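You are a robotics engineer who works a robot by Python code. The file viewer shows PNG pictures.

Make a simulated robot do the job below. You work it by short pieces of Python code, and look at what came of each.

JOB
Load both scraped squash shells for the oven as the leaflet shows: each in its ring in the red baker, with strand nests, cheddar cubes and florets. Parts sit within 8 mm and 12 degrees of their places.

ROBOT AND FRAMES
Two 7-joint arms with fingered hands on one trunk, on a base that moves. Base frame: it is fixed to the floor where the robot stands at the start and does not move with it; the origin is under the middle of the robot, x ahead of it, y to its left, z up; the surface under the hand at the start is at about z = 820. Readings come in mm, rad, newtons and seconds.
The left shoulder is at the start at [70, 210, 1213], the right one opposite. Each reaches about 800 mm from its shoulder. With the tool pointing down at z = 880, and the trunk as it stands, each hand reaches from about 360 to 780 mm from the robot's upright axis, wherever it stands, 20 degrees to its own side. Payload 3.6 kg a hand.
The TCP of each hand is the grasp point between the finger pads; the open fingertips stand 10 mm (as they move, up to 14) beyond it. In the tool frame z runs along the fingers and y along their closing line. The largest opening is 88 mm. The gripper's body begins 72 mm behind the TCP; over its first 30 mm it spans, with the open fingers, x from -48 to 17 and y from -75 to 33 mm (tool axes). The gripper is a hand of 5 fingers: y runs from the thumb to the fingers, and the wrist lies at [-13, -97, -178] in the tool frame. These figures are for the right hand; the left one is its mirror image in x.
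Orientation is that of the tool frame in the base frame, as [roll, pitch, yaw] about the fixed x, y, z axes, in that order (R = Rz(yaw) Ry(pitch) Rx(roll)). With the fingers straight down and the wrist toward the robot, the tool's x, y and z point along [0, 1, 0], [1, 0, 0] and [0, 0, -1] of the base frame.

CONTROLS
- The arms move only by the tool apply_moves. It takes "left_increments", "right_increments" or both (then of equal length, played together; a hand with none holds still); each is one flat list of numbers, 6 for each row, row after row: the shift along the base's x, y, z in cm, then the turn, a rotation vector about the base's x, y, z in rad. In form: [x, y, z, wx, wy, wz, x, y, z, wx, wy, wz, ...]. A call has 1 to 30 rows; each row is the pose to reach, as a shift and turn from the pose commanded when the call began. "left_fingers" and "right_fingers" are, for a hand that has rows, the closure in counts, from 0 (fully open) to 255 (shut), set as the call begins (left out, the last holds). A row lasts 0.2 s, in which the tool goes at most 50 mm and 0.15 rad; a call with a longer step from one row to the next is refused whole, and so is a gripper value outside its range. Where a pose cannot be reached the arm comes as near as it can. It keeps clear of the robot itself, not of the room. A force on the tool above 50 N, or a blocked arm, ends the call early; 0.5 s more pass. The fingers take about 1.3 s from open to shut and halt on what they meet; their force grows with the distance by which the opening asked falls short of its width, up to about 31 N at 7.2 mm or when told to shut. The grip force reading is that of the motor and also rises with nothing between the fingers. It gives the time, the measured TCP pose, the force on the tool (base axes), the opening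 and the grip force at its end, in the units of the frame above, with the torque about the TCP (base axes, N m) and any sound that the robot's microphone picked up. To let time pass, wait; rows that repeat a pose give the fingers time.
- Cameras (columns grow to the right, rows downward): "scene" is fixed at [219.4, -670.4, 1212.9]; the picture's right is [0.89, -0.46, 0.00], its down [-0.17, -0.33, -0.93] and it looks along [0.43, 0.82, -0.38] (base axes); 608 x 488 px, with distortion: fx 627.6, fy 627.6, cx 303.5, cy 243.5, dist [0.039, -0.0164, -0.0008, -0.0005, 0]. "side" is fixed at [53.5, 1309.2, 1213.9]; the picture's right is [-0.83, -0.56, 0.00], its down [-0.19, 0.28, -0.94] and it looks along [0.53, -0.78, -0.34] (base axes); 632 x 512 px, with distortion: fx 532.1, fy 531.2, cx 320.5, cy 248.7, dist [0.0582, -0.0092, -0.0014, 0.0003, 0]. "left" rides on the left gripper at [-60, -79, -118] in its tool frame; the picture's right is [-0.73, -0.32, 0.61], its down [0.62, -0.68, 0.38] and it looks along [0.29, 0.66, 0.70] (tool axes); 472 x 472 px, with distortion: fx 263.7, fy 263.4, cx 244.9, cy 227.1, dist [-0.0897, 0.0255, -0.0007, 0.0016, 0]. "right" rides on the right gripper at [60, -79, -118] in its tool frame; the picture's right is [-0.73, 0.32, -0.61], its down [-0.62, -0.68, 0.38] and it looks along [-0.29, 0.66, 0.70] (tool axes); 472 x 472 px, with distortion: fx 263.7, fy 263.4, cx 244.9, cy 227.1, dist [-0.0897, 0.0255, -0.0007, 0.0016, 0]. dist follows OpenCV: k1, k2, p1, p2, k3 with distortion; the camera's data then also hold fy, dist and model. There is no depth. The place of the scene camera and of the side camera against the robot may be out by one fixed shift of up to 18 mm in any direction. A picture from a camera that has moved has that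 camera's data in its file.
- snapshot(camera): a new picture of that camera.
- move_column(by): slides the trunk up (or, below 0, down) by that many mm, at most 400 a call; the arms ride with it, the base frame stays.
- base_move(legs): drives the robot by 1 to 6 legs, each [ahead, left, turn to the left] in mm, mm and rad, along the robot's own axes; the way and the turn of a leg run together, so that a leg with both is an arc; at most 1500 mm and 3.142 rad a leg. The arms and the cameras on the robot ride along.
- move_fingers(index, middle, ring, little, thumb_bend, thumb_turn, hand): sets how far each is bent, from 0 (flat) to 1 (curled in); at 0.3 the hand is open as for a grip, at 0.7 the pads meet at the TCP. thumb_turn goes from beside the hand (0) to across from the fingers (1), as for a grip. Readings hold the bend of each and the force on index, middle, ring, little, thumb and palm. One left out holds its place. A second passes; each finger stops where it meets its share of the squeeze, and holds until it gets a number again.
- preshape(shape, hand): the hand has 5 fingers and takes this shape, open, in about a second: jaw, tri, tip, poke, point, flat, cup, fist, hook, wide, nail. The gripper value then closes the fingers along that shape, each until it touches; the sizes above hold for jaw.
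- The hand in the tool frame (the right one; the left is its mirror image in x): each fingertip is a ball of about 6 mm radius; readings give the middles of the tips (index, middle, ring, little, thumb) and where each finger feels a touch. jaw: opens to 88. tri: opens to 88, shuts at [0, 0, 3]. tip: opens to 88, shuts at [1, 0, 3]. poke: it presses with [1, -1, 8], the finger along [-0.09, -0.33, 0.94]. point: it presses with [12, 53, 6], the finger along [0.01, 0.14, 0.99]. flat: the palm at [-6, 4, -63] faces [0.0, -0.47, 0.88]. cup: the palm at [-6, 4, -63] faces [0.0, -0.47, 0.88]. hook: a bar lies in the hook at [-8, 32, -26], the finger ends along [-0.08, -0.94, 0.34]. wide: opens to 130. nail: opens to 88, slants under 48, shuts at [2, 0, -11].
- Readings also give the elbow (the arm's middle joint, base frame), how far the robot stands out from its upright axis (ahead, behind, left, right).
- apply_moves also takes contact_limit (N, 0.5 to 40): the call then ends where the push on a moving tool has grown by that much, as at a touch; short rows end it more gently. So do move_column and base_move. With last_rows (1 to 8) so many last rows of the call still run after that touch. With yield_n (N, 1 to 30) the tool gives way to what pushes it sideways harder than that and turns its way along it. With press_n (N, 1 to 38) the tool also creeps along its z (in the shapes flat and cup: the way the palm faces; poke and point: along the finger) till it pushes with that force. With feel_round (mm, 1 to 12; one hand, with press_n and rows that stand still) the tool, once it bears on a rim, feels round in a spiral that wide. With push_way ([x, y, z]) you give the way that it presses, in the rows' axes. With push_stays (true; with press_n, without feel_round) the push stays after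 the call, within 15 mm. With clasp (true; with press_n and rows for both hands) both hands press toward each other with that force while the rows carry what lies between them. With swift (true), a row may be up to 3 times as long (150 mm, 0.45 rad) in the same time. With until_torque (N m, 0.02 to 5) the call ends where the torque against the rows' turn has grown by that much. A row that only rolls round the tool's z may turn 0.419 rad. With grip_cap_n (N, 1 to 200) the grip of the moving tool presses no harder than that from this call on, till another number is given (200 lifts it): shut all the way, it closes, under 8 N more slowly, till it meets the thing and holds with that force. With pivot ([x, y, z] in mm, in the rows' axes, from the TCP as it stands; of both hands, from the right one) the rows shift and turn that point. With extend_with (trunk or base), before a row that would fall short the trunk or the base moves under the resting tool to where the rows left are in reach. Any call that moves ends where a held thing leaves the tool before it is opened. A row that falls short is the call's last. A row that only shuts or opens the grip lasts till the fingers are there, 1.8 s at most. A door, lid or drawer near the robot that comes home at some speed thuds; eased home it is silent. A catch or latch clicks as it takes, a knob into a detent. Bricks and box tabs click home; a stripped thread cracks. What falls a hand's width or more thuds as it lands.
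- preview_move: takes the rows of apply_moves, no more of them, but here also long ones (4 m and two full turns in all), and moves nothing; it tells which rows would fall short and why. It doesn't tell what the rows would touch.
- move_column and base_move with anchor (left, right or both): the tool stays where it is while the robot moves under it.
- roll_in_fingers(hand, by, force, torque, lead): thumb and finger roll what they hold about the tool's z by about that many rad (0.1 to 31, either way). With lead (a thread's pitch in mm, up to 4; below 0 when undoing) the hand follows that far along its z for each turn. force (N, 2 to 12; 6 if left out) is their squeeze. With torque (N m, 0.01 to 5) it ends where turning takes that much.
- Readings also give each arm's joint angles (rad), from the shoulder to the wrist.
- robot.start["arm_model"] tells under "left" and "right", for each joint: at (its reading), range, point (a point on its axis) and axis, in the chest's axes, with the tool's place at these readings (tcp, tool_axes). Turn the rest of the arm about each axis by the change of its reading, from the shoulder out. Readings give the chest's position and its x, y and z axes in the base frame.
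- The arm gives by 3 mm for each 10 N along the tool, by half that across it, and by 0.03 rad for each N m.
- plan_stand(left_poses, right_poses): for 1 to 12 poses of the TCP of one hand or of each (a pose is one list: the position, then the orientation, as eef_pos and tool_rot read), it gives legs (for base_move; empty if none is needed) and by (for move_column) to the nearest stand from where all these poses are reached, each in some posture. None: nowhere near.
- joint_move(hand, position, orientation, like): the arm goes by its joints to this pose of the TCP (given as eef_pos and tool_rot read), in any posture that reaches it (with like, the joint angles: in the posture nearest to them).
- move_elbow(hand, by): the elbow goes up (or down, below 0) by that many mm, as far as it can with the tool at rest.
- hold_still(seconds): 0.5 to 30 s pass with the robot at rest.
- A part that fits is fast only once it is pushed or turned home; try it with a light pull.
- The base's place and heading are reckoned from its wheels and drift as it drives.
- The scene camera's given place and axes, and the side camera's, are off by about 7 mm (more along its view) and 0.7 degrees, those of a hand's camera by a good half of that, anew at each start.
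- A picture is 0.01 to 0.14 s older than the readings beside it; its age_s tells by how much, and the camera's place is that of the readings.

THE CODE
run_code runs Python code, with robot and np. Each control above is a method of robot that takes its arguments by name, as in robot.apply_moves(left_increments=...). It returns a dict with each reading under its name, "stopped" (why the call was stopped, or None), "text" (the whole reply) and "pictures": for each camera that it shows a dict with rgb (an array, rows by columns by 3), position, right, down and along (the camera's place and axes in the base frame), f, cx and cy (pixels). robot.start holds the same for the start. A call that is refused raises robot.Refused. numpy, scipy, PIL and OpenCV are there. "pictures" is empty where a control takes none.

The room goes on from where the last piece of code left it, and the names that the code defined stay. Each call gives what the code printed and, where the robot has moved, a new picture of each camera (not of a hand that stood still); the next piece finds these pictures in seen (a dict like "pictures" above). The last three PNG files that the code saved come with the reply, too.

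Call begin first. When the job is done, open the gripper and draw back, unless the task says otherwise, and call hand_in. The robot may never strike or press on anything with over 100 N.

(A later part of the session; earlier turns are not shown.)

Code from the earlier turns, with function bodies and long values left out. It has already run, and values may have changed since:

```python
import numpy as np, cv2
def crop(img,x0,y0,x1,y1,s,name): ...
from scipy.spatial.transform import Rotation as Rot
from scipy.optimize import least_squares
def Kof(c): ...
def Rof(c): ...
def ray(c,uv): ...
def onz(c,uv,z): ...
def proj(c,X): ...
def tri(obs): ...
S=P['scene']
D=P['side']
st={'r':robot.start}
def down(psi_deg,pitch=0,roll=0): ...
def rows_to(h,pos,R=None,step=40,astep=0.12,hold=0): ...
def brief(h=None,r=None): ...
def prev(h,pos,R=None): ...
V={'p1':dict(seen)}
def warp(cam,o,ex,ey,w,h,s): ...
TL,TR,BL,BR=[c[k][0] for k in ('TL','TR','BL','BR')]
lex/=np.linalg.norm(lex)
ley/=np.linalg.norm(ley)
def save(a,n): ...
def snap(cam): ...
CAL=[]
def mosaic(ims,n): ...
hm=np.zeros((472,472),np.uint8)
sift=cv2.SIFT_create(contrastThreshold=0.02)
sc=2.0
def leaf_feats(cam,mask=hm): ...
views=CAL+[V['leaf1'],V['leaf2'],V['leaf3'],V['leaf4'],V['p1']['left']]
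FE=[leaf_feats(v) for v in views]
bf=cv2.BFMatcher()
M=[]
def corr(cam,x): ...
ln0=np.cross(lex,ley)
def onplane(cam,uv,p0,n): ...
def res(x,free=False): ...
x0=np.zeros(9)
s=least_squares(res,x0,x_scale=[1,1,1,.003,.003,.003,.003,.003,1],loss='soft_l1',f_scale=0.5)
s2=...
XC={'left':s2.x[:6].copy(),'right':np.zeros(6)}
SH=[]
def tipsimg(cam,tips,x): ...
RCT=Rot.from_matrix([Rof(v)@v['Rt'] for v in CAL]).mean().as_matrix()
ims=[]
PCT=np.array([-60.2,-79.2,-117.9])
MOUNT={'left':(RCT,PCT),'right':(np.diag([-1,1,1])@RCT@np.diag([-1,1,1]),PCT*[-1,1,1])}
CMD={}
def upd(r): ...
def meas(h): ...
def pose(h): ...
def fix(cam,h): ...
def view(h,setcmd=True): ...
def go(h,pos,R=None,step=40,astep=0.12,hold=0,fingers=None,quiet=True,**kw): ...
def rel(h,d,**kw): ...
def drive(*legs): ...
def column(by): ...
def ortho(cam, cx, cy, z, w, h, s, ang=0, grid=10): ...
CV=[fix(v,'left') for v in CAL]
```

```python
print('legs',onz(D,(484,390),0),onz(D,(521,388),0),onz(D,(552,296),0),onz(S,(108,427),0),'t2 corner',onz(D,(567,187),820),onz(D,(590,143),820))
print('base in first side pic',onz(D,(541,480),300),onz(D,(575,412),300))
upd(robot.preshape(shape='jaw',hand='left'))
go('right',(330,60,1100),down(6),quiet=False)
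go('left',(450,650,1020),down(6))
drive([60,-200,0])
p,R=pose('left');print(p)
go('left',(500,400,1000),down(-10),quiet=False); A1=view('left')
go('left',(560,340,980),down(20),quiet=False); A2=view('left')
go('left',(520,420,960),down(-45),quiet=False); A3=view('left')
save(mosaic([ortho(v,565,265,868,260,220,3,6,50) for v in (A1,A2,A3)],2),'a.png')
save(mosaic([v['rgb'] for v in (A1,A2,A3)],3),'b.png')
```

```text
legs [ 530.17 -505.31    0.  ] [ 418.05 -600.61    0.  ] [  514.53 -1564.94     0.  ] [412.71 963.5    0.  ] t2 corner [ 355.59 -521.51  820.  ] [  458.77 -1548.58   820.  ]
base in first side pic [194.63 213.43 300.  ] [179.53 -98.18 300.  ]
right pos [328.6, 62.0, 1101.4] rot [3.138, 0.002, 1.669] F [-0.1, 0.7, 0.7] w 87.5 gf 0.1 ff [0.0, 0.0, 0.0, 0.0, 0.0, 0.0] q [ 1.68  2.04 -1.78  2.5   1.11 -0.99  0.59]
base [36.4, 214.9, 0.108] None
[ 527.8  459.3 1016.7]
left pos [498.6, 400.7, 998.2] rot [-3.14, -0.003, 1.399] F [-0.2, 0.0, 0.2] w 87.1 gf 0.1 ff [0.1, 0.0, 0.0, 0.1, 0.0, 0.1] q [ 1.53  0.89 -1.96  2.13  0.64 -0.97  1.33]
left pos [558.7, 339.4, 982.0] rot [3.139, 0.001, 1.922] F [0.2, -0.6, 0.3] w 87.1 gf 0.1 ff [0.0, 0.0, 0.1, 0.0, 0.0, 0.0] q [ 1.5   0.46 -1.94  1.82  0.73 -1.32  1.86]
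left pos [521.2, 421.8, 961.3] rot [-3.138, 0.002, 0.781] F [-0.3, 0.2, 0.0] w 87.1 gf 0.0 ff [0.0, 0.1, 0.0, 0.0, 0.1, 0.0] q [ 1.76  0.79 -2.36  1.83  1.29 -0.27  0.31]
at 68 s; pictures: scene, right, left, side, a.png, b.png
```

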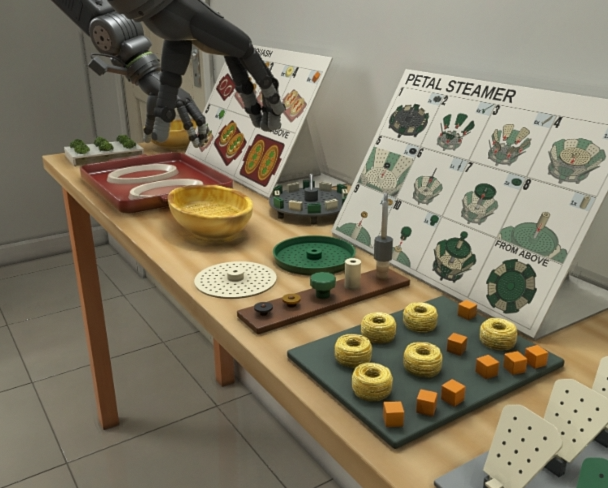

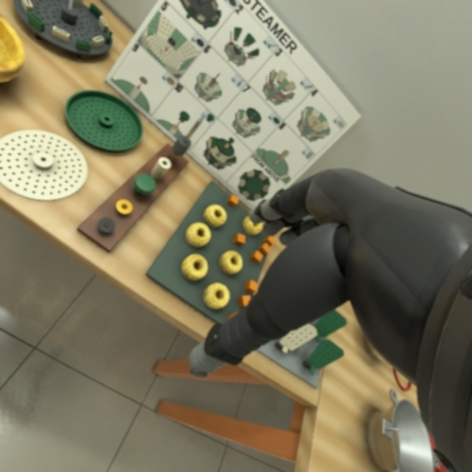

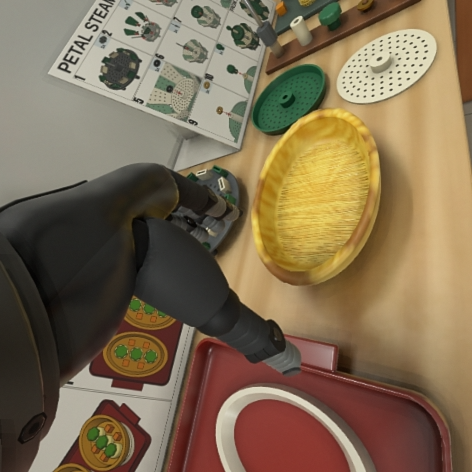

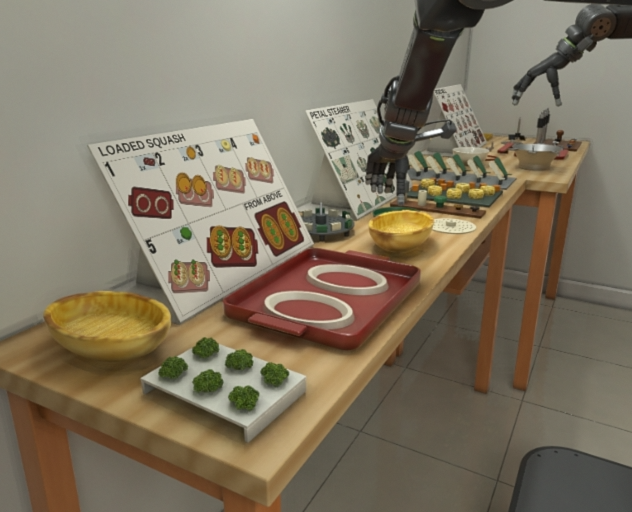

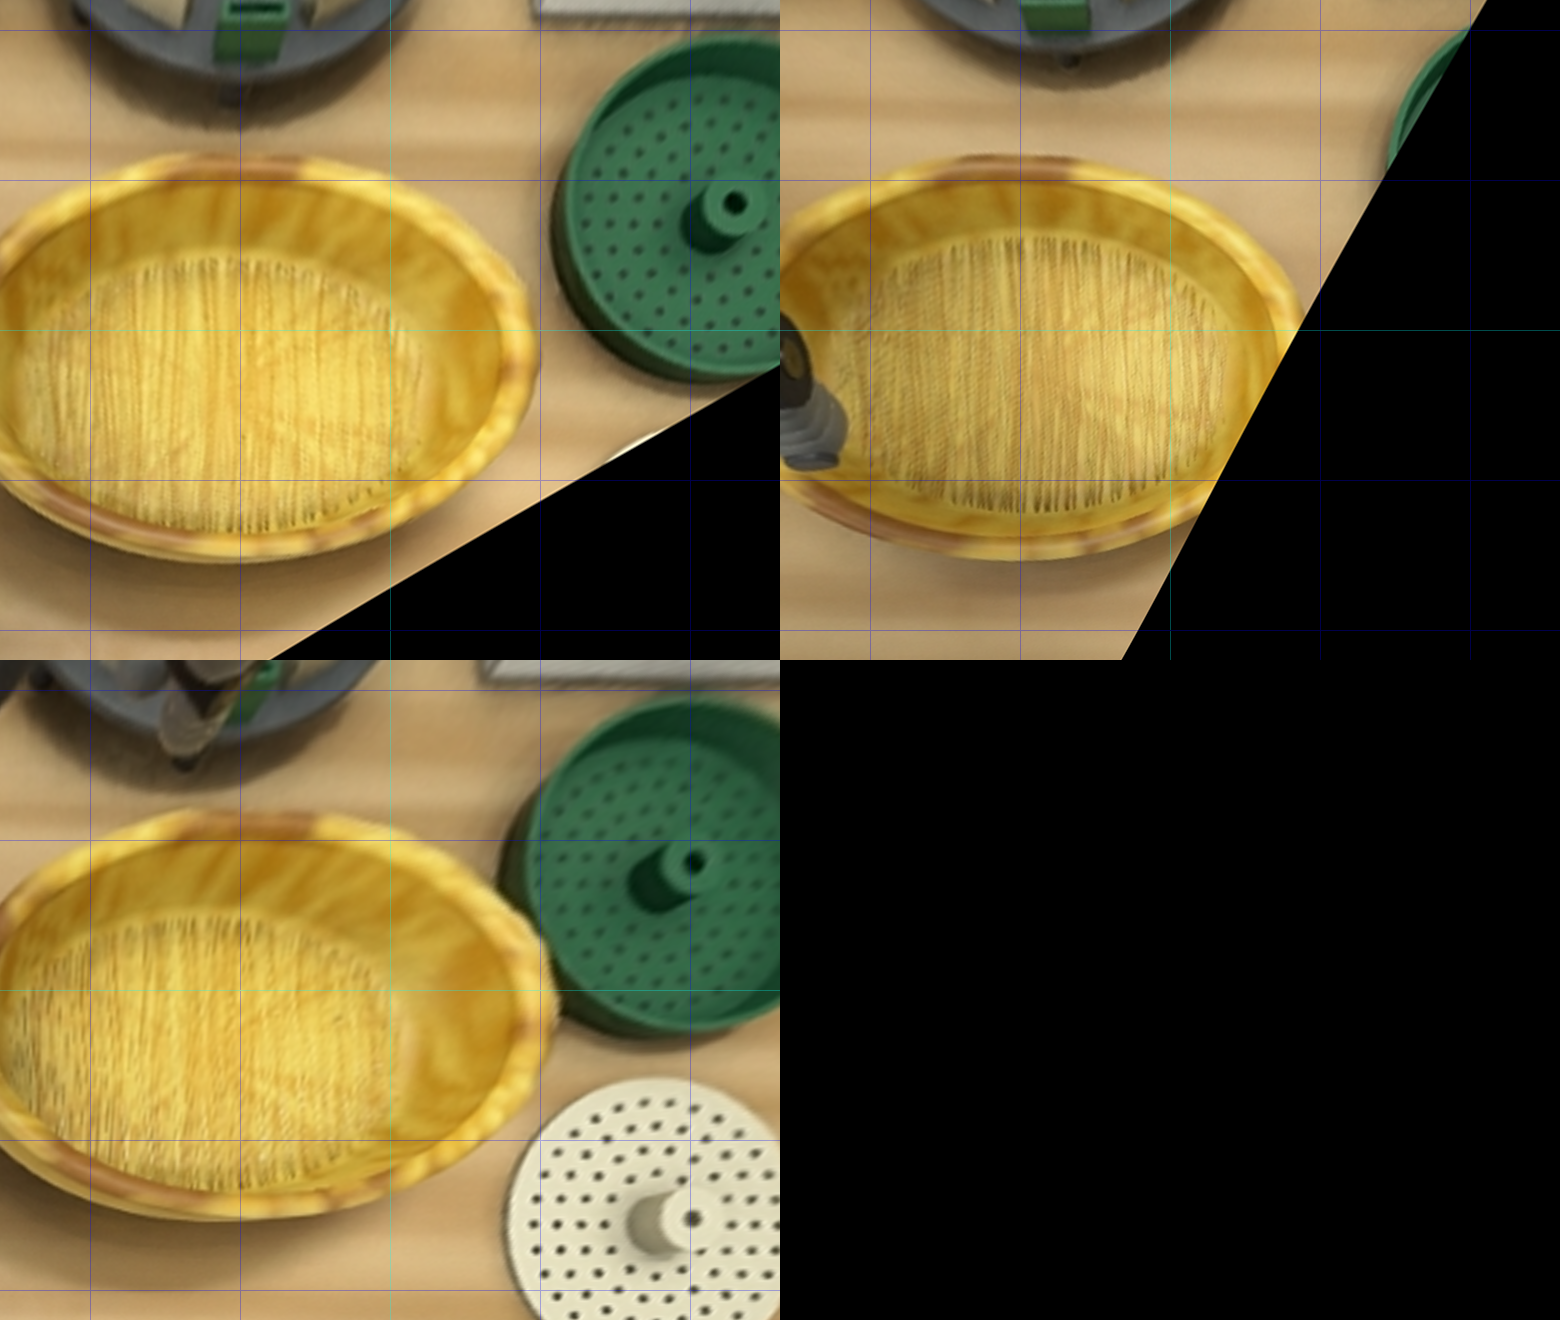

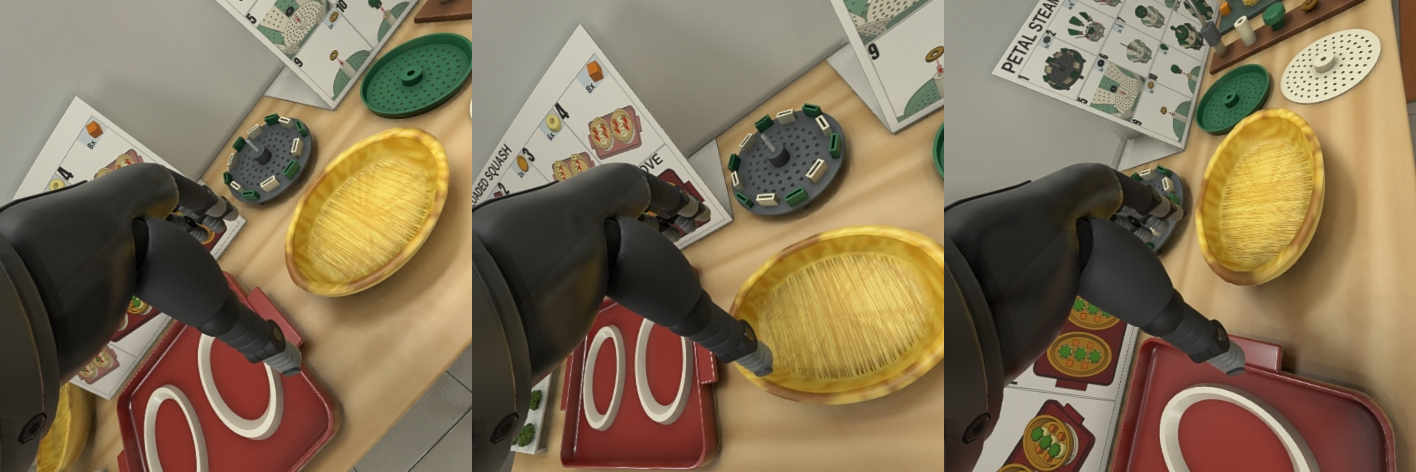

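```python
from scipy.ndimage import map_coordinates, gaussian_filter
def ell(p,n=72):
    cx,cy,z,a,b,th=p[:6]; t=np.linspace(0,2*np.pi,n,endpoint=False); th=np.radians(th)
    u=a*np.cos(t);v=b*np.sin(t)
    zz=np.full(n,z,float)
    if len(p)>6: zz=zz+u*p[6]+v*p[7]
    return np.c_[cx+u*np.cos(th)-v*np.sin(th),cy+u*np.sin(th)+v*np.cos(th),zz]
def ch_yellow(rgb):
    f=rgb.astype(float)+8; return 255*(f[...,1]-f[...,2])/(f[...,1]+f[...,2])
def ch_gray(rgb): return rgb.astype(float)@[.3,.59,.11]
def ch_white(rgb):
    f=rgb.astype(float)+8; return 255*f[...,1]/f[...,0]
def fit_ell(cams,p0,free,ch,pol,wins=(8,5,3,2),mask=hm,n=90,minedge=2,sel=None):
    # pol=+1: channel is higher inside
    p=np.array(p0,float); free=list(free); ims=[gaussian_filter(ch(c['rgb']),0.7) for c in cams]
    for w in wins:
        obs=[]
        for c,im in zip(cams,ims):
            X=ell(p,n); uv=proj(c,X); T=np.roll(uv,-1,0)-np.roll(uv,1,0); N=np.c_[T[:,1],-T[:,0]]; N/=np.linalg.norm(N,axis=1)[:,None]
            if np.mean(np.sum(N*(uv-uv.mean(0)),1))<0: N=-N
            s=np.arange(-w-1,w+1.01,.25); Q=uv[:,None]+N[:,None]*s[None,:,None]
            val=map_coordinates(im,[Q[...,1],Q[...,0]],order=1,mode='nearest')
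            g=-pol*(val[:,8:]-val[:,:-8])/2; k=g.argmax(1); e=uv+N*s[4:-4][k][:,None]
            H,W=im.shape
            ok=(uv[:,0]>4)&(uv[:,0]<W-5)&(uv[:,1]>4)&(uv[:,1]<H-5)&(g.max(1)>minedge)&(((X-c['position'])@c['along'])/np.linalg.norm(X-c['position'],axis=1)>.55)
            if mask is not None and H==472: ok&=mask[np.clip(uv[:,1].astype(int),0,H-1),np.clip(uv[:,0].astype(int),0,W-1)]==0
            if sel is not None: ok&=sel(c,X,p)
            obs.append((c,ok,e,N))
        def f(x):
            q=p.copy();q[free]=x; X=ell(q,n)
            return np.concatenate([np.sum((proj(c,X)-e)*N,1)[ok] for c,ok,e,N in obs])
        s=least_squares(f,p[free],loss='cauchy',f_scale=0.7); p[free]=s.x
    return p,float(np.median(np.abs(s.fun))),len(s.fun)
def overlay(c,curves,s=3,box=None):
    im=cv2.resize(c['rgb'],None,fx=s,fy=s,interpolation=cv2.INTER_CUBIC); allp=[]
    for X in curves:
        uv=(proj(c,X)+.5)*s-.5; allp.append(uv)
        for q in uv:
            if np.all(np.abs(q)<5000): cv2.circle(im,(int(round(q[0])),int(round(q[1]))),1,(0,0,255),-1)
    if box:
        m=np.vstack(allp).mean(0); x0=int(np.clip(m[0]-box/2,0,im.shape[1]-box)); y0=int(np.clip(m[1]-box/2,0,im.shape[0]-box)); im=im[y0:y0+box,x0:x0+box]
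    return im
far=lambda c,X,p: np.sum((X[:,:2]-p[:2])*(X[:,:2]-c['position'][:2]),1)/np.linalg.norm(X[:,:2]-p[:2],axis=1)/(c['position'][2]-p[2])>-0.15
pA,e,n=fit_ell([A1,A2,A3],[548,316,874,97.5,65,96],range(6),ch_yellow,1,sel=far); print(pA,e,n)
pAi,e,n=fit_ell([A1,A2,A3],[*pA[:3],88,57,pA[5]],range(6),ch_gray,-1,wins=(3,2,2),sel=far); print(pAi,e,n)
pAf,e,n=fit_ell([A1,A2,A3],[*pA[:2],846,75,50,pA[5]],[2,3,4],ch_yellow,-1,wins=(6,4,3),sel=far); print(pAf,e,n)
save(mosaic([overlay(v,[ell(pA),ell(pAi),ell(pAf)],3,640) for v in (A1,A2,A3)],3),'a.png')
```

```text
[544.17 316.68 875.7   95.33  61.32  93.23] 0.8003048463820193 196
[547.66 315.63 874.05  87.68  59.8   96.15] 0.7362623428170756 194
[544.17 316.68 861.37  71.75  47.27  93.23] 1.088657664979634 206
at 68 s; pictures: a.png
```

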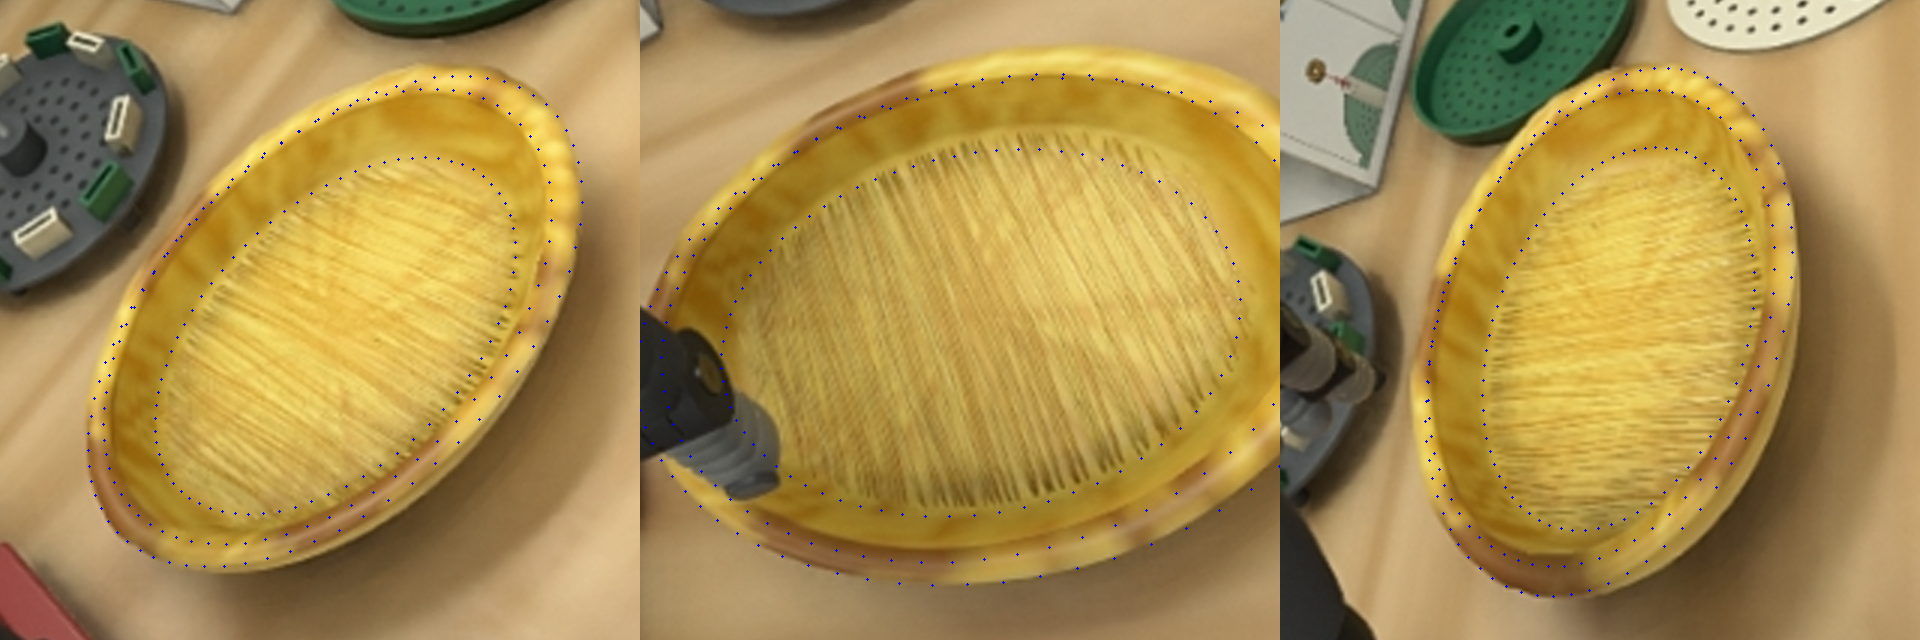

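```python
def sample(c,X,im):
    uv=proj(c,X); H,W=im.shape
    ok=(uv[:,0]>2)&(uv[:,0]<W-3)&(uv[:,1]>2)&(uv[:,1]<H-3)
    if H==472: ok&=hm[np.clip(uv[:,1].astype(int),0,H-1),np.clip(uv[:,0].astype(int),0,W-1)]==0
    return map_coordinates(im,[uv[:,1],uv[:,0]],order=1,mode='nearest'),ok
def sweep(cams,XY,zs,hp=4):
    ims=[gaussian_filter(ch_gray(c['rgb']),.8)-gaussian_filter(ch_gray(c['rgb']),hp) for c in cams]; out=[]
    for z in zs:
        X=np.c_[XY,np.full(len(XY),z)]; sv=[sample(c,X,im) for c,im in zip(cams,ims)]; sc_=[]
        for i in range(len(cams)):
            for j in range(i+1,len(cams)):
                ok=sv[i][1]&sv[j][1]
                if ok.sum()>50: sc_.append(np.corrcoef(sv[i][0][ok],sv[j][0][ok])[0,1])
        out.append(np.mean(sc_))
    k=int(np.nanargmax(out)); return zs[k],round(out[k],2)
fl=np.vstack([ell([548,316,0,70*k,45*k,96],200)[:,:2] for k in np.linspace(.1,1,30)])
rim=np.vstack([ell([548,316,0,89+k,58+k,96],400)[:,:2] for k in np.linspace(0,7,8)])
print('floor',sweep([A1,A2,A3],fl,np.arange(825,875,.5)),'rim',sweep([A1,A2,A3],rim,np.arange(860,895,.5),8))
tb=np.array([(x,y) for x in np.arange(410,460,1.) for y in np.arange(200,400,2.)])
print('table',sweep([A1,A2,A3],tb,np.arange(805,835,.5),10))
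def ch_shell(rgb):
    f=rgb.astype(float)+8; s=255*(f[...,0]-f[...,2])/(f[...,0]+f[...,2]); return np.clip(s,70,100)
pA,e,n=fit_ell([A1,A2,A3],[548,316,875,97.5,65,96],range(6),ch_shell,1,wins=(5,3,2),sel=far); print(pA,e,n)
save(mosaic([overlay(v,[ell(pA)],3,640) for v in (A1,A2,A3)],3),'a.png')
save(mosaic([ortho(v,*pA[:3],220,160,4,6,10) for v in (A1,A2,A3)],2),'b.png')
```

```text
floor (np.float64(848.5), np.float64(0.66)) rim (np.float64(873.0), np.float64(0.8))
table (np.float64(815.0), np.float64(0.86))
[548.26 314.5  874.25  97.25  66.03  96.1 ] 0.5139086234768548 193
at 68 s; pictures: a.png, b.png
```

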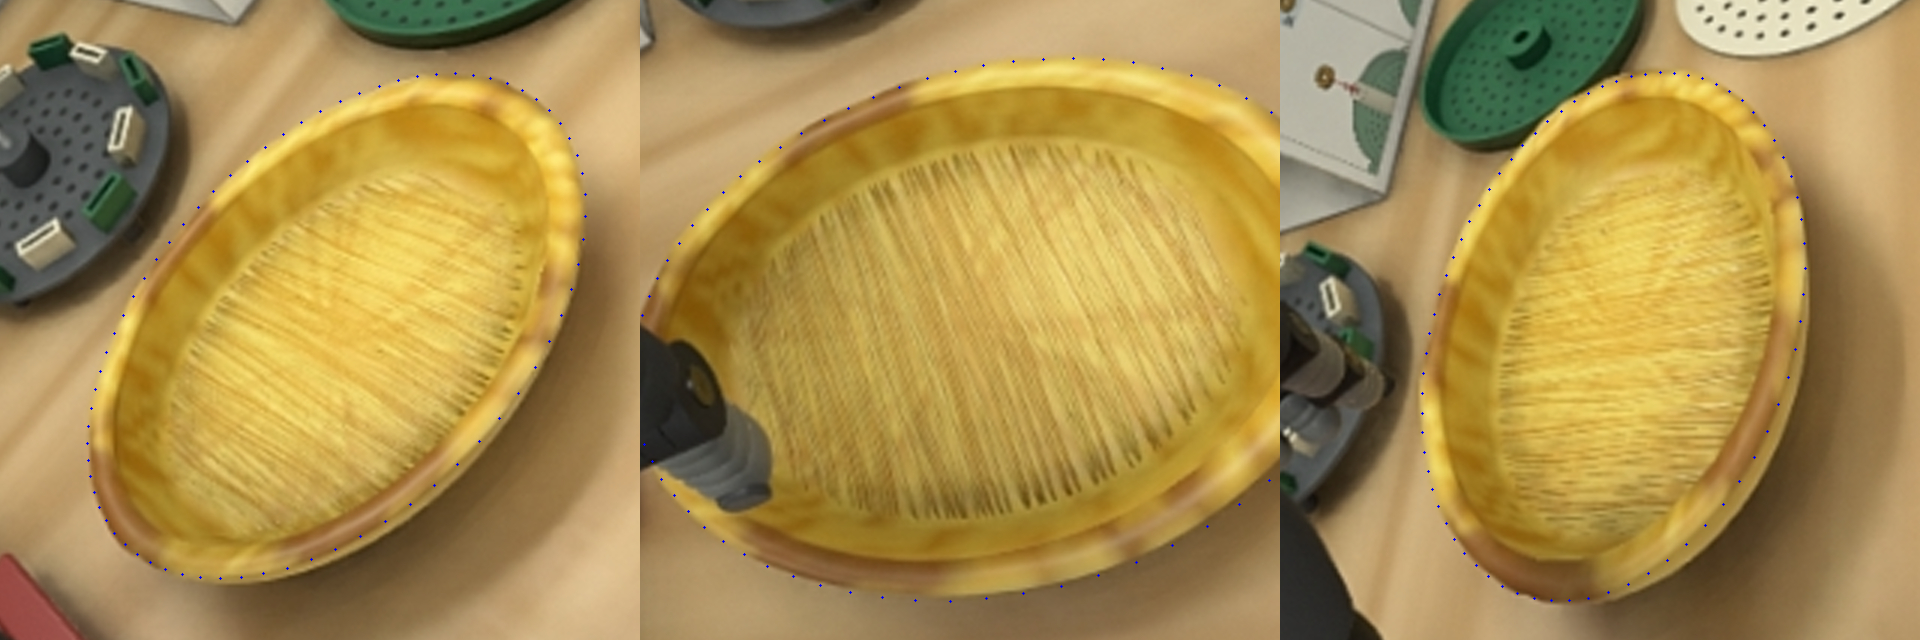

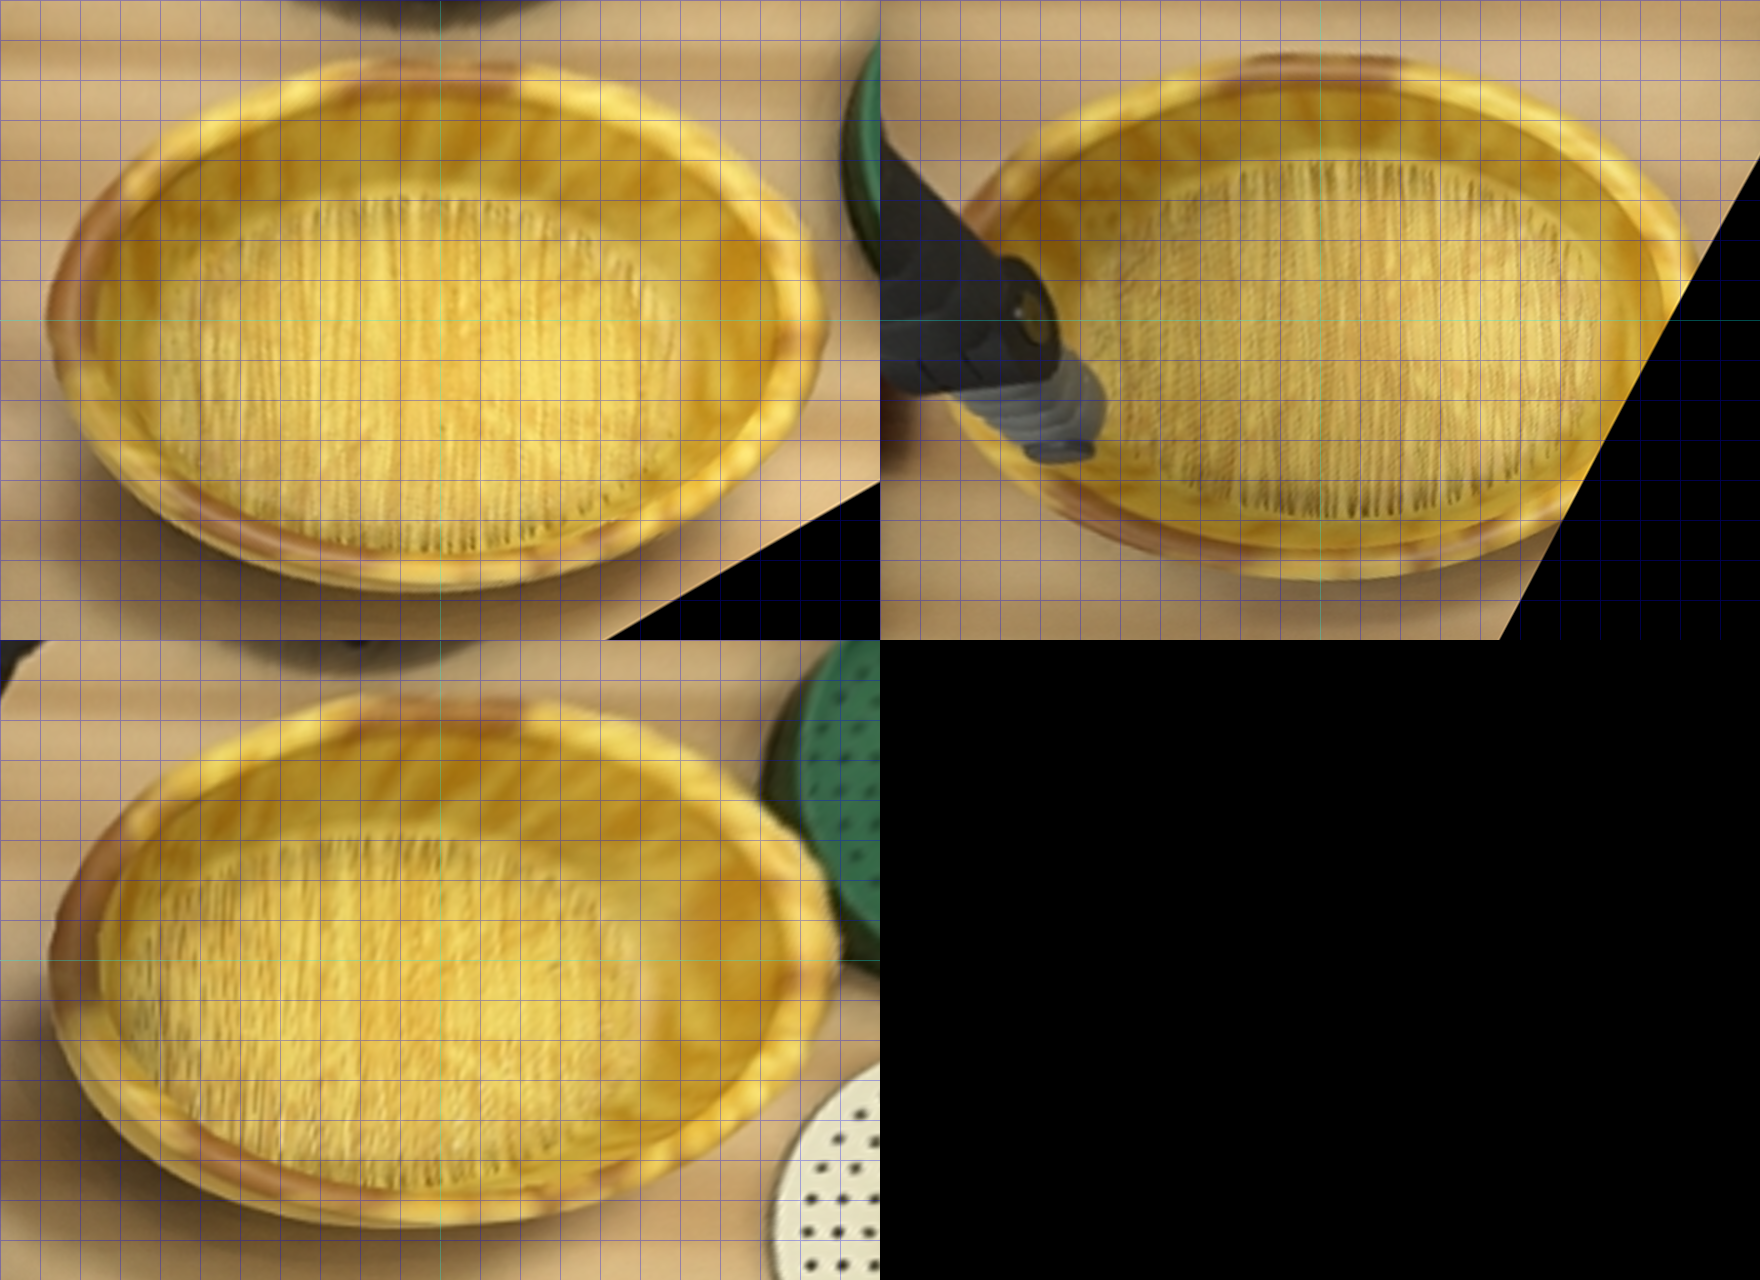

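```python
def shape(h,s): return upd(robot.preshape(shape=s,hand=h))
def grip(h,g,n=3,**kw):
    r=upd(robot.apply_moves(**{h+'_increments':[0.]*6*n,h+'_fingers':int(g)},**kw)); return r
def wcount(w): return int(round(np.interp(w,[0,18.6,42.6,87.9],[255,200,128,0])))
shape('left','tri'); grip('left',wcount(30))
go('left',(440,330,900),down(6))
go('left',(440,330,845),down(6),step=20)
r=go('left',(440,330,815),step=3,contact_limit=2,quiet=False); print(r['text'])
T1=view('left'); print(T1['tcp'])
rel('left',(0,0,70))
```

```text
left pos [440.2, 329.9, 829.4] rot [3.141, 0.0, 1.673] F [-0.3, -0.4, -0.4] w 31.1 gf 0.0 ff [0.1, 0.0, 0.0, 0.0, 0.0, 0.0] q [ 0.95  0.56 -1.89  1.88  0.13 -1.26  1.8 ]
STOPPED stopped in row 7 (left hand): the force on the tool changed by as much as was asked; the commanded pose now lies on the row's line, as far along as the tool got
time_s: 76.5
left_eef_pos: [440.2, 329.9, 829.4]
left_tool_rot: [3.141, 0.0, 1.673]
left_ft_force: [-0.3, -0.4, -0.4]
left_torque: [0.0, -0.03, 0.01]
left_gripper_width: 31.1
left_grip_force: 0.0
left_shape: tri
left_bend: [0.57, 0.56, 0.95, 0.96, 0.56, 1.0]
left_finger forces: [0.1, 0.0, 0.0, 0.0, 0.0, 0.0]
left_fingertips: [[-6.6, 20.8, 2.5], [7.0, 21.1, 3.0], [20.9, -6.1, -45.9], [30.6, -6.9, -52.4], [-0.2, -22.0, 2.3]]
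left_joint angles: [0.951, 0.559, -1.892, 1.881, 0.129, -1.264, 1.801]
left_elbow: [289.1, 590.1, 1135.1]
right_eef_pos: [411.7, -127.8, 1100.6]
right_tool_rot: [3.139, 0.001, 1.672]
right_ft_force: [0.4, 0.5, 0.3]
right_torque: [0.01, -0.02, 0.01]
right_gripper_width: 87.5
right_grip_force: 0.1
right_shape: jaw
right_bend: [0.3, 0.3, 0.3, 0.3, 0.3, 0.97]
right_finger forces: [0.0, 0.0, 0.0, 0.0, 0.0, 0.1]
right_fingertips: [[4.4, 48.2, 2.3], [-8.9, 49.5, 3.8], [-22.8, 50.5, 0.4], [-36.5, 48.0, -16.4], [0.9, -49.9, 0.5]]
right_joint angles: [1.676, 2.035, -1.751, 2.506, 1.127, -0.995, 0.592]
right_elbow: [52.8, -287.9, 1285.3]
left joints allow a turn about the tool's z of: [6.283, -0.175]
trunk travel left (down, up): [-838.0, 102.0]
robot x, y, heading: [36.3, 214.9, 0.11]
stands out: [461.0, 267.0, 416.0, 565.0]
chest position: [42.8, 213.8, 1302.2]
chest axes: [[0.9941, 0.1089, -0.0017], [-0.1089, 0.9941, 0.001], [0.0018, -0.0008, 1.0]]
stopped in row 7 (left hand): the force on the tool changed by as much as was asked; the commanded pose now lies on the row's line, as far along as the tool got
[439.27 330.17 829.93]
at 77 s; pictures: scene, left, side
```

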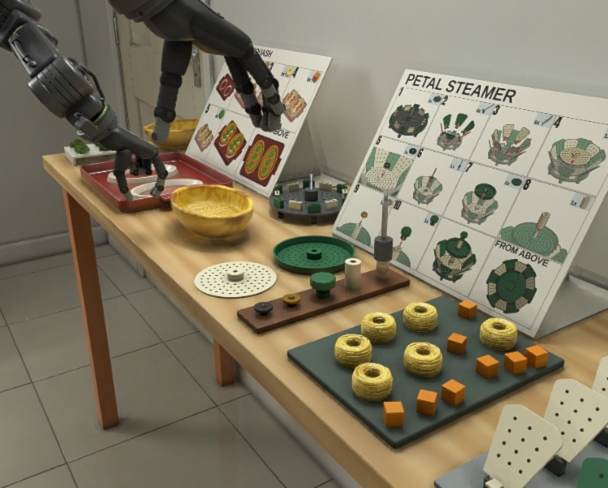

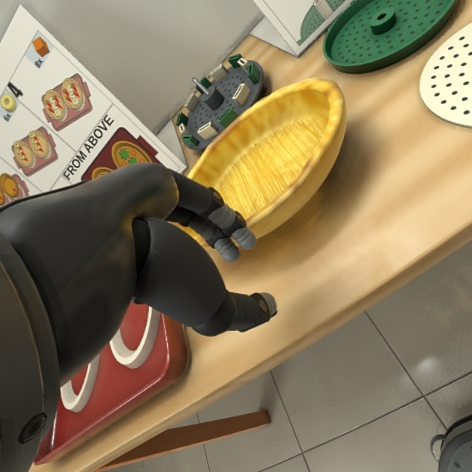

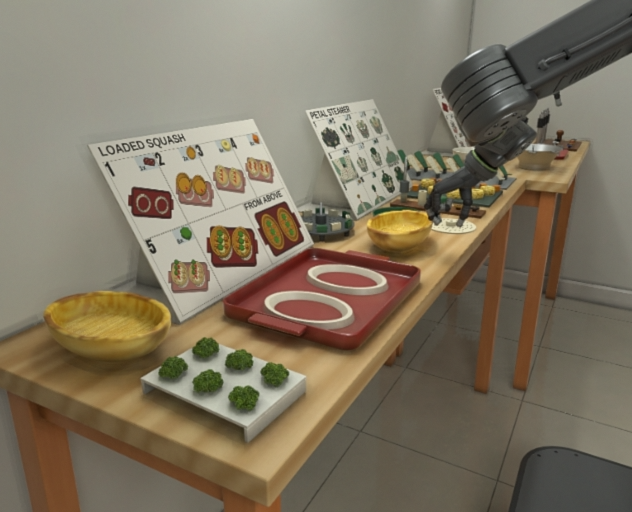

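```python
go('left',(470,380,990),down(6))
go('left',(560,380,990),down(0)); A1=view('left')
go('left',(540,430,970),down(-40)); A2=view('left')
go('left',(480,380,980),down(10)); A3=view('left')
pA,e,n=fit_ell([A1,A2,A3],[553,314,875,97.3,65.5,96],[0,1,5],ch_shell,1,wins=(9,6,3,2),sel=far); print(pA,e,n)
print(fit_ell([A1,A2,A3],pA,range(6),ch_shell,1,wins=(3,2),sel=far))
save(mosaic([overlay(v,[ell(pA)],3,640) for v in (A1,A2,A3)],3),'a.png')
def u(deg): return np.array([np.cos(np.radians(deg)),np.sin(np.radians(deg)),0])
psi=pA[5]-90; G=np.r_[pA[:2],863]-58*u(psi); print(G,psi)
print(prev('left',G,down(psi,-22)))
print(prev('left',(530,615,868),down(-84,-22)))
```

```text
[550.32 314.31 875.    97.3   65.5   94.01] 0.718211468319258 194
(array([549.85, 314.65, 876.62,  96.82,  64.78,  93.86]), 0.6784222902512299, 195)
[492.46 310.26 863.  ] 4.010649445594041
every row is in reach
left fingertips at the last pose, as now bent (base frame): [[512.0, 303.0, 867.0], [511.0, 317.0, 867.0], [467.0, 328.0, 903.0], [463.0, 338.0, 908.0], [471.0, 308.0, 852.0]]
left hand would fall short: row 9 (row 9: joint 6 at its end (1 is at the shoulder); short by 22.0 mm and 0.122 rad; no clear posture reaches the last pose from here; it does with the base 71.0 mm ahead and 71.0 to the left; it does with the tool turned by [0.401, -0.297, 0.14] rad about the base axes; with extend_with the robot looks for a place from which the rows are in reach)
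left fingertips at the last pose, as now bent (base frame): [[523.0, 592.0, 872.0], [537.0, 594.0, 872.0], [547.0, 638.0, 908.0], [556.0, 643.0, 913.0], [526.0, 633.0, 857.0]]
at 84 s; pictures: scene, left, side, a.png
```

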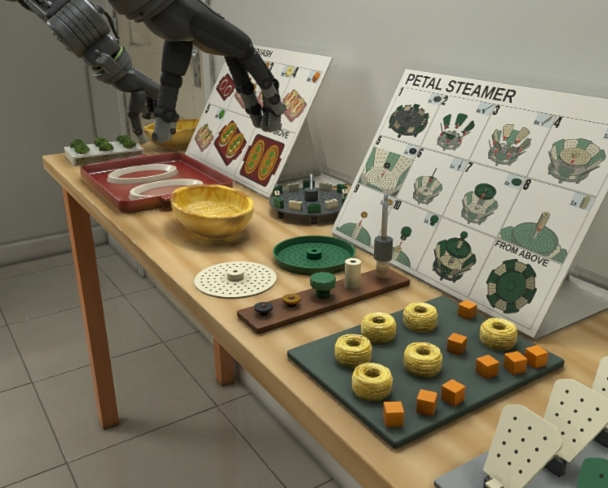

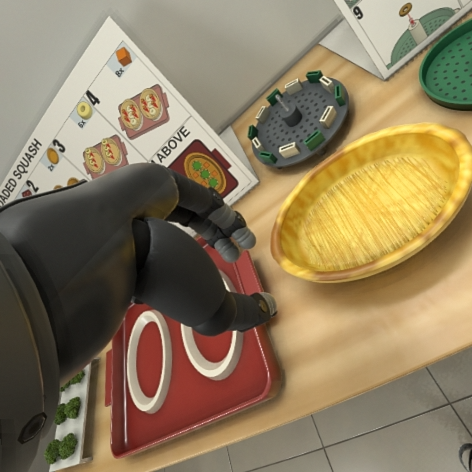

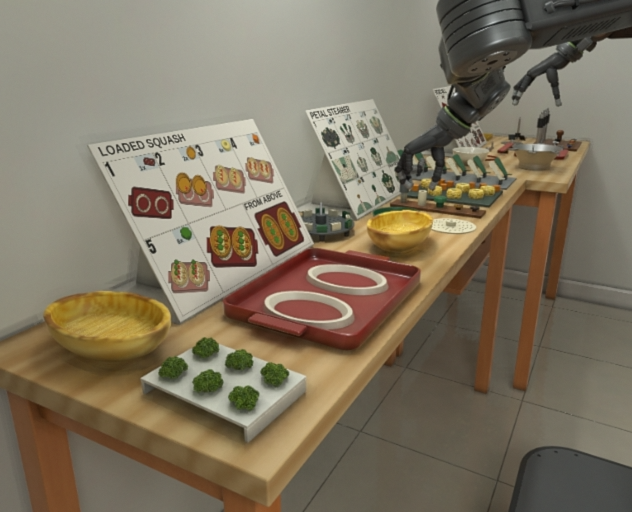

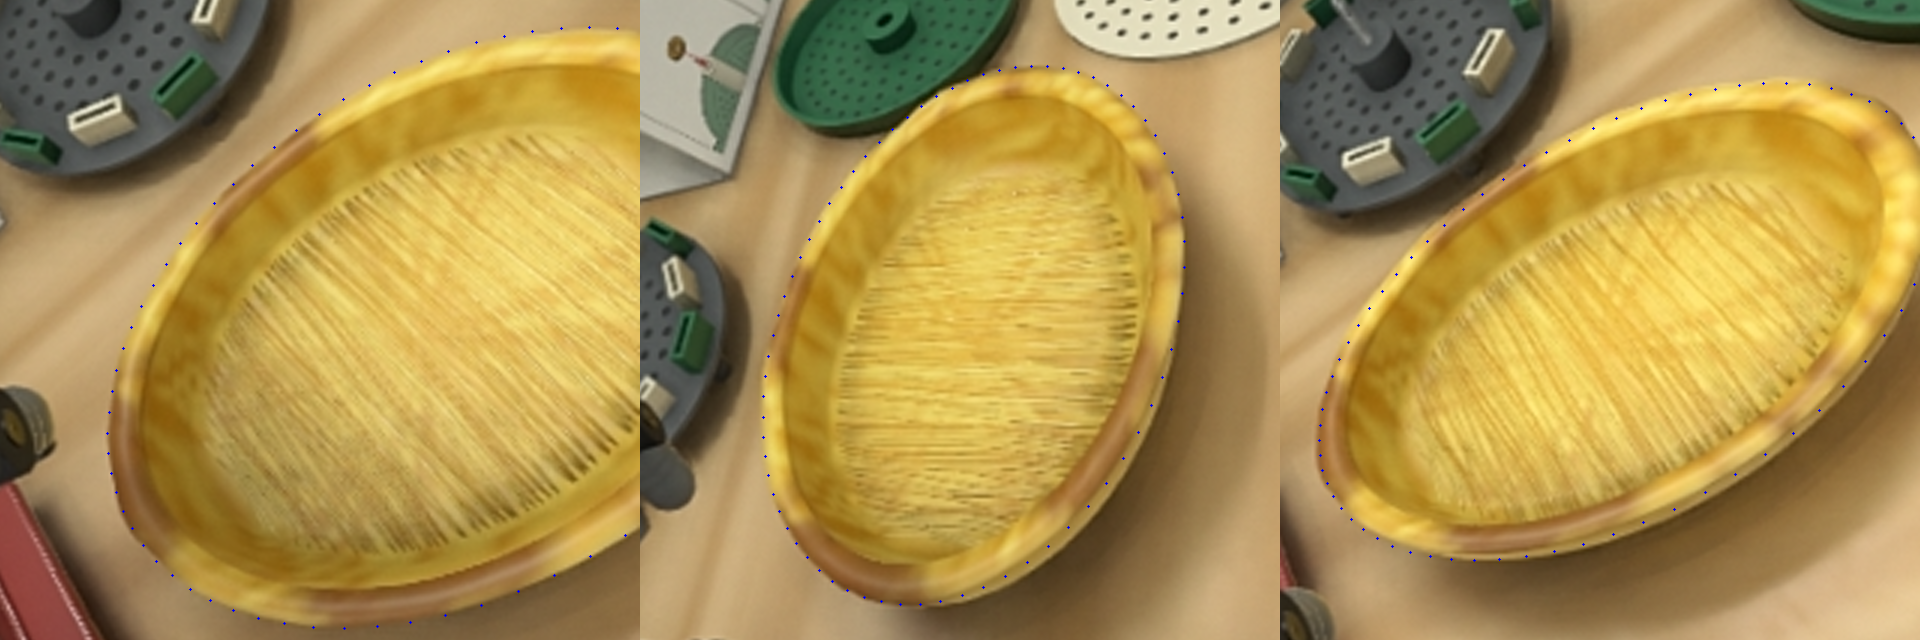

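```python
def P6(p,R): return [float(x) for x in p]+[float(x) for x in Rot.from_matrix(R).as_euler('xyz')]
print(robot.plan_stand(left_poses=[P6((530,615,868),down(-84,-22)),P6((530,615,940),down(-84,-22))])['text'][:300])
G=np.r_[pA[:2],862]-59*u(psi)
RG=down(psi,-22)
go('left',G+[0,0,60],RG)
go('left',G+[0,0,25],RG,step=15)
r=go('left',G,RG,step=5,contact_limit=2,quiet=False)
v=view('left'); print(v['tcp'],G)
save(overlay(v,[ell(pA)],2),'a.png')
```

```text
legs: [[75.0, 75.0, 0.0]]
by: -200.0
OFF TARGET 9.0 0.053 time_s: 85.2
OFF TARGET 12.2 0.034 time_s: 86.1
left pos [492.3, 309.5, 861.6] rot [2.767, 0.002, 1.637] F [-0.1, -0.1, -0.6] w 31.1 gf 0.0 ff [0.1, 0.0, 0.0, 0.0, 0.1, 0.0] q [ 1.41  0.11 -2.57  1.82  0.09 -1.42  2.54]
[492.14 311.36 861.73] [491.47 310.19 862.  ]
at 88 s; pictures: scene, left, side, a.png
```

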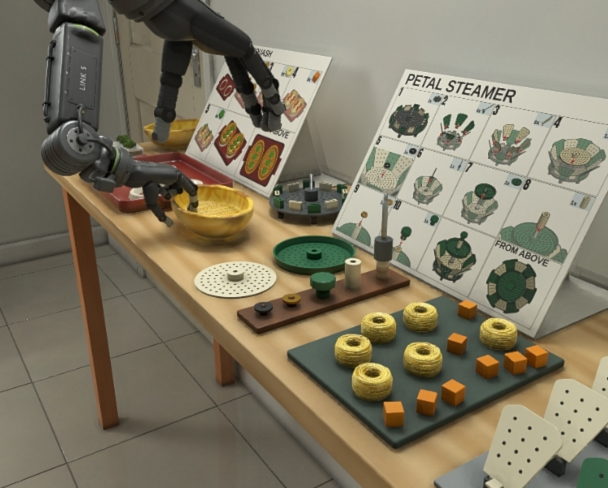

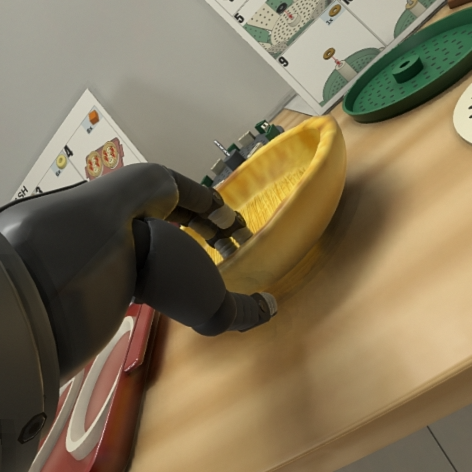

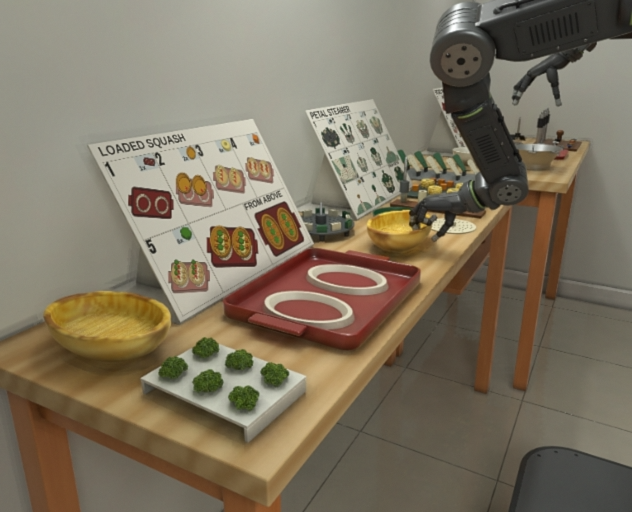

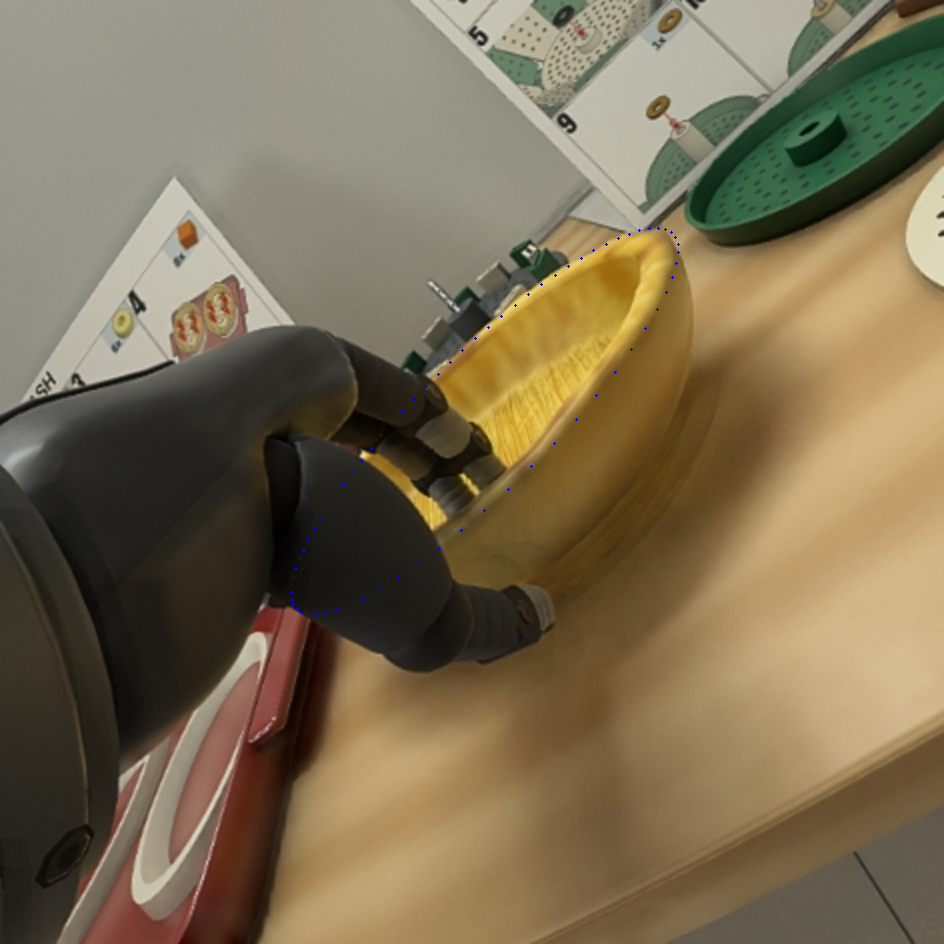

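```python
go('right',(440,-170,1210),down(6),quiet=False)
CMD.clear(); r=upd(robot.move_column(by=-150,anchor='left')); brief(); print(r['chest position'],r['left_elbow'])
v=view('left'); print(v['tcp'],G)
```

```text
right pos [442.2, -170.7, 1207.6] rot [3.139, -0.001, 1.672] F [-0.1, -0.2, 0.3] w 87.5 gf 0.0 ff [0.0, 0.1, 0.0, 0.0, 0.0, 0.0] q [ 1.74  1.94 -1.41  2.28  1.51 -1.25  0.37]
left pos [492.4, 309.4, 861.5] rot [2.769, 0.001, 1.636] F [0.9, 0.7, 0.4] w 31.1 gf 0.0 ff [0.0, 0.0, 0.1, 0.0, 0.0, 0.1] q [ 1.38  0.11 -2.57  1.79  0.07 -1.41  2.53]
right pos [441.9, -170.7, 1207.3] rot [3.141, -0.002, 1.673] F [0.5, -0.1, 0.3] w 87.5 gf 0.2 ff [0.0, 0.0, 0.0, 0.1, 0.1, 0.0] q [ 1.74  1.94 -1.41  2.28  1.51 -1.25  0.37]
[42.7, 212.6, 1310.3] [379.6, 481.3, 1226.5]
[492.11 311.34 861.57] [491.47 310.19 862.  ]
at 90 s; pictures: scene, right, side
```

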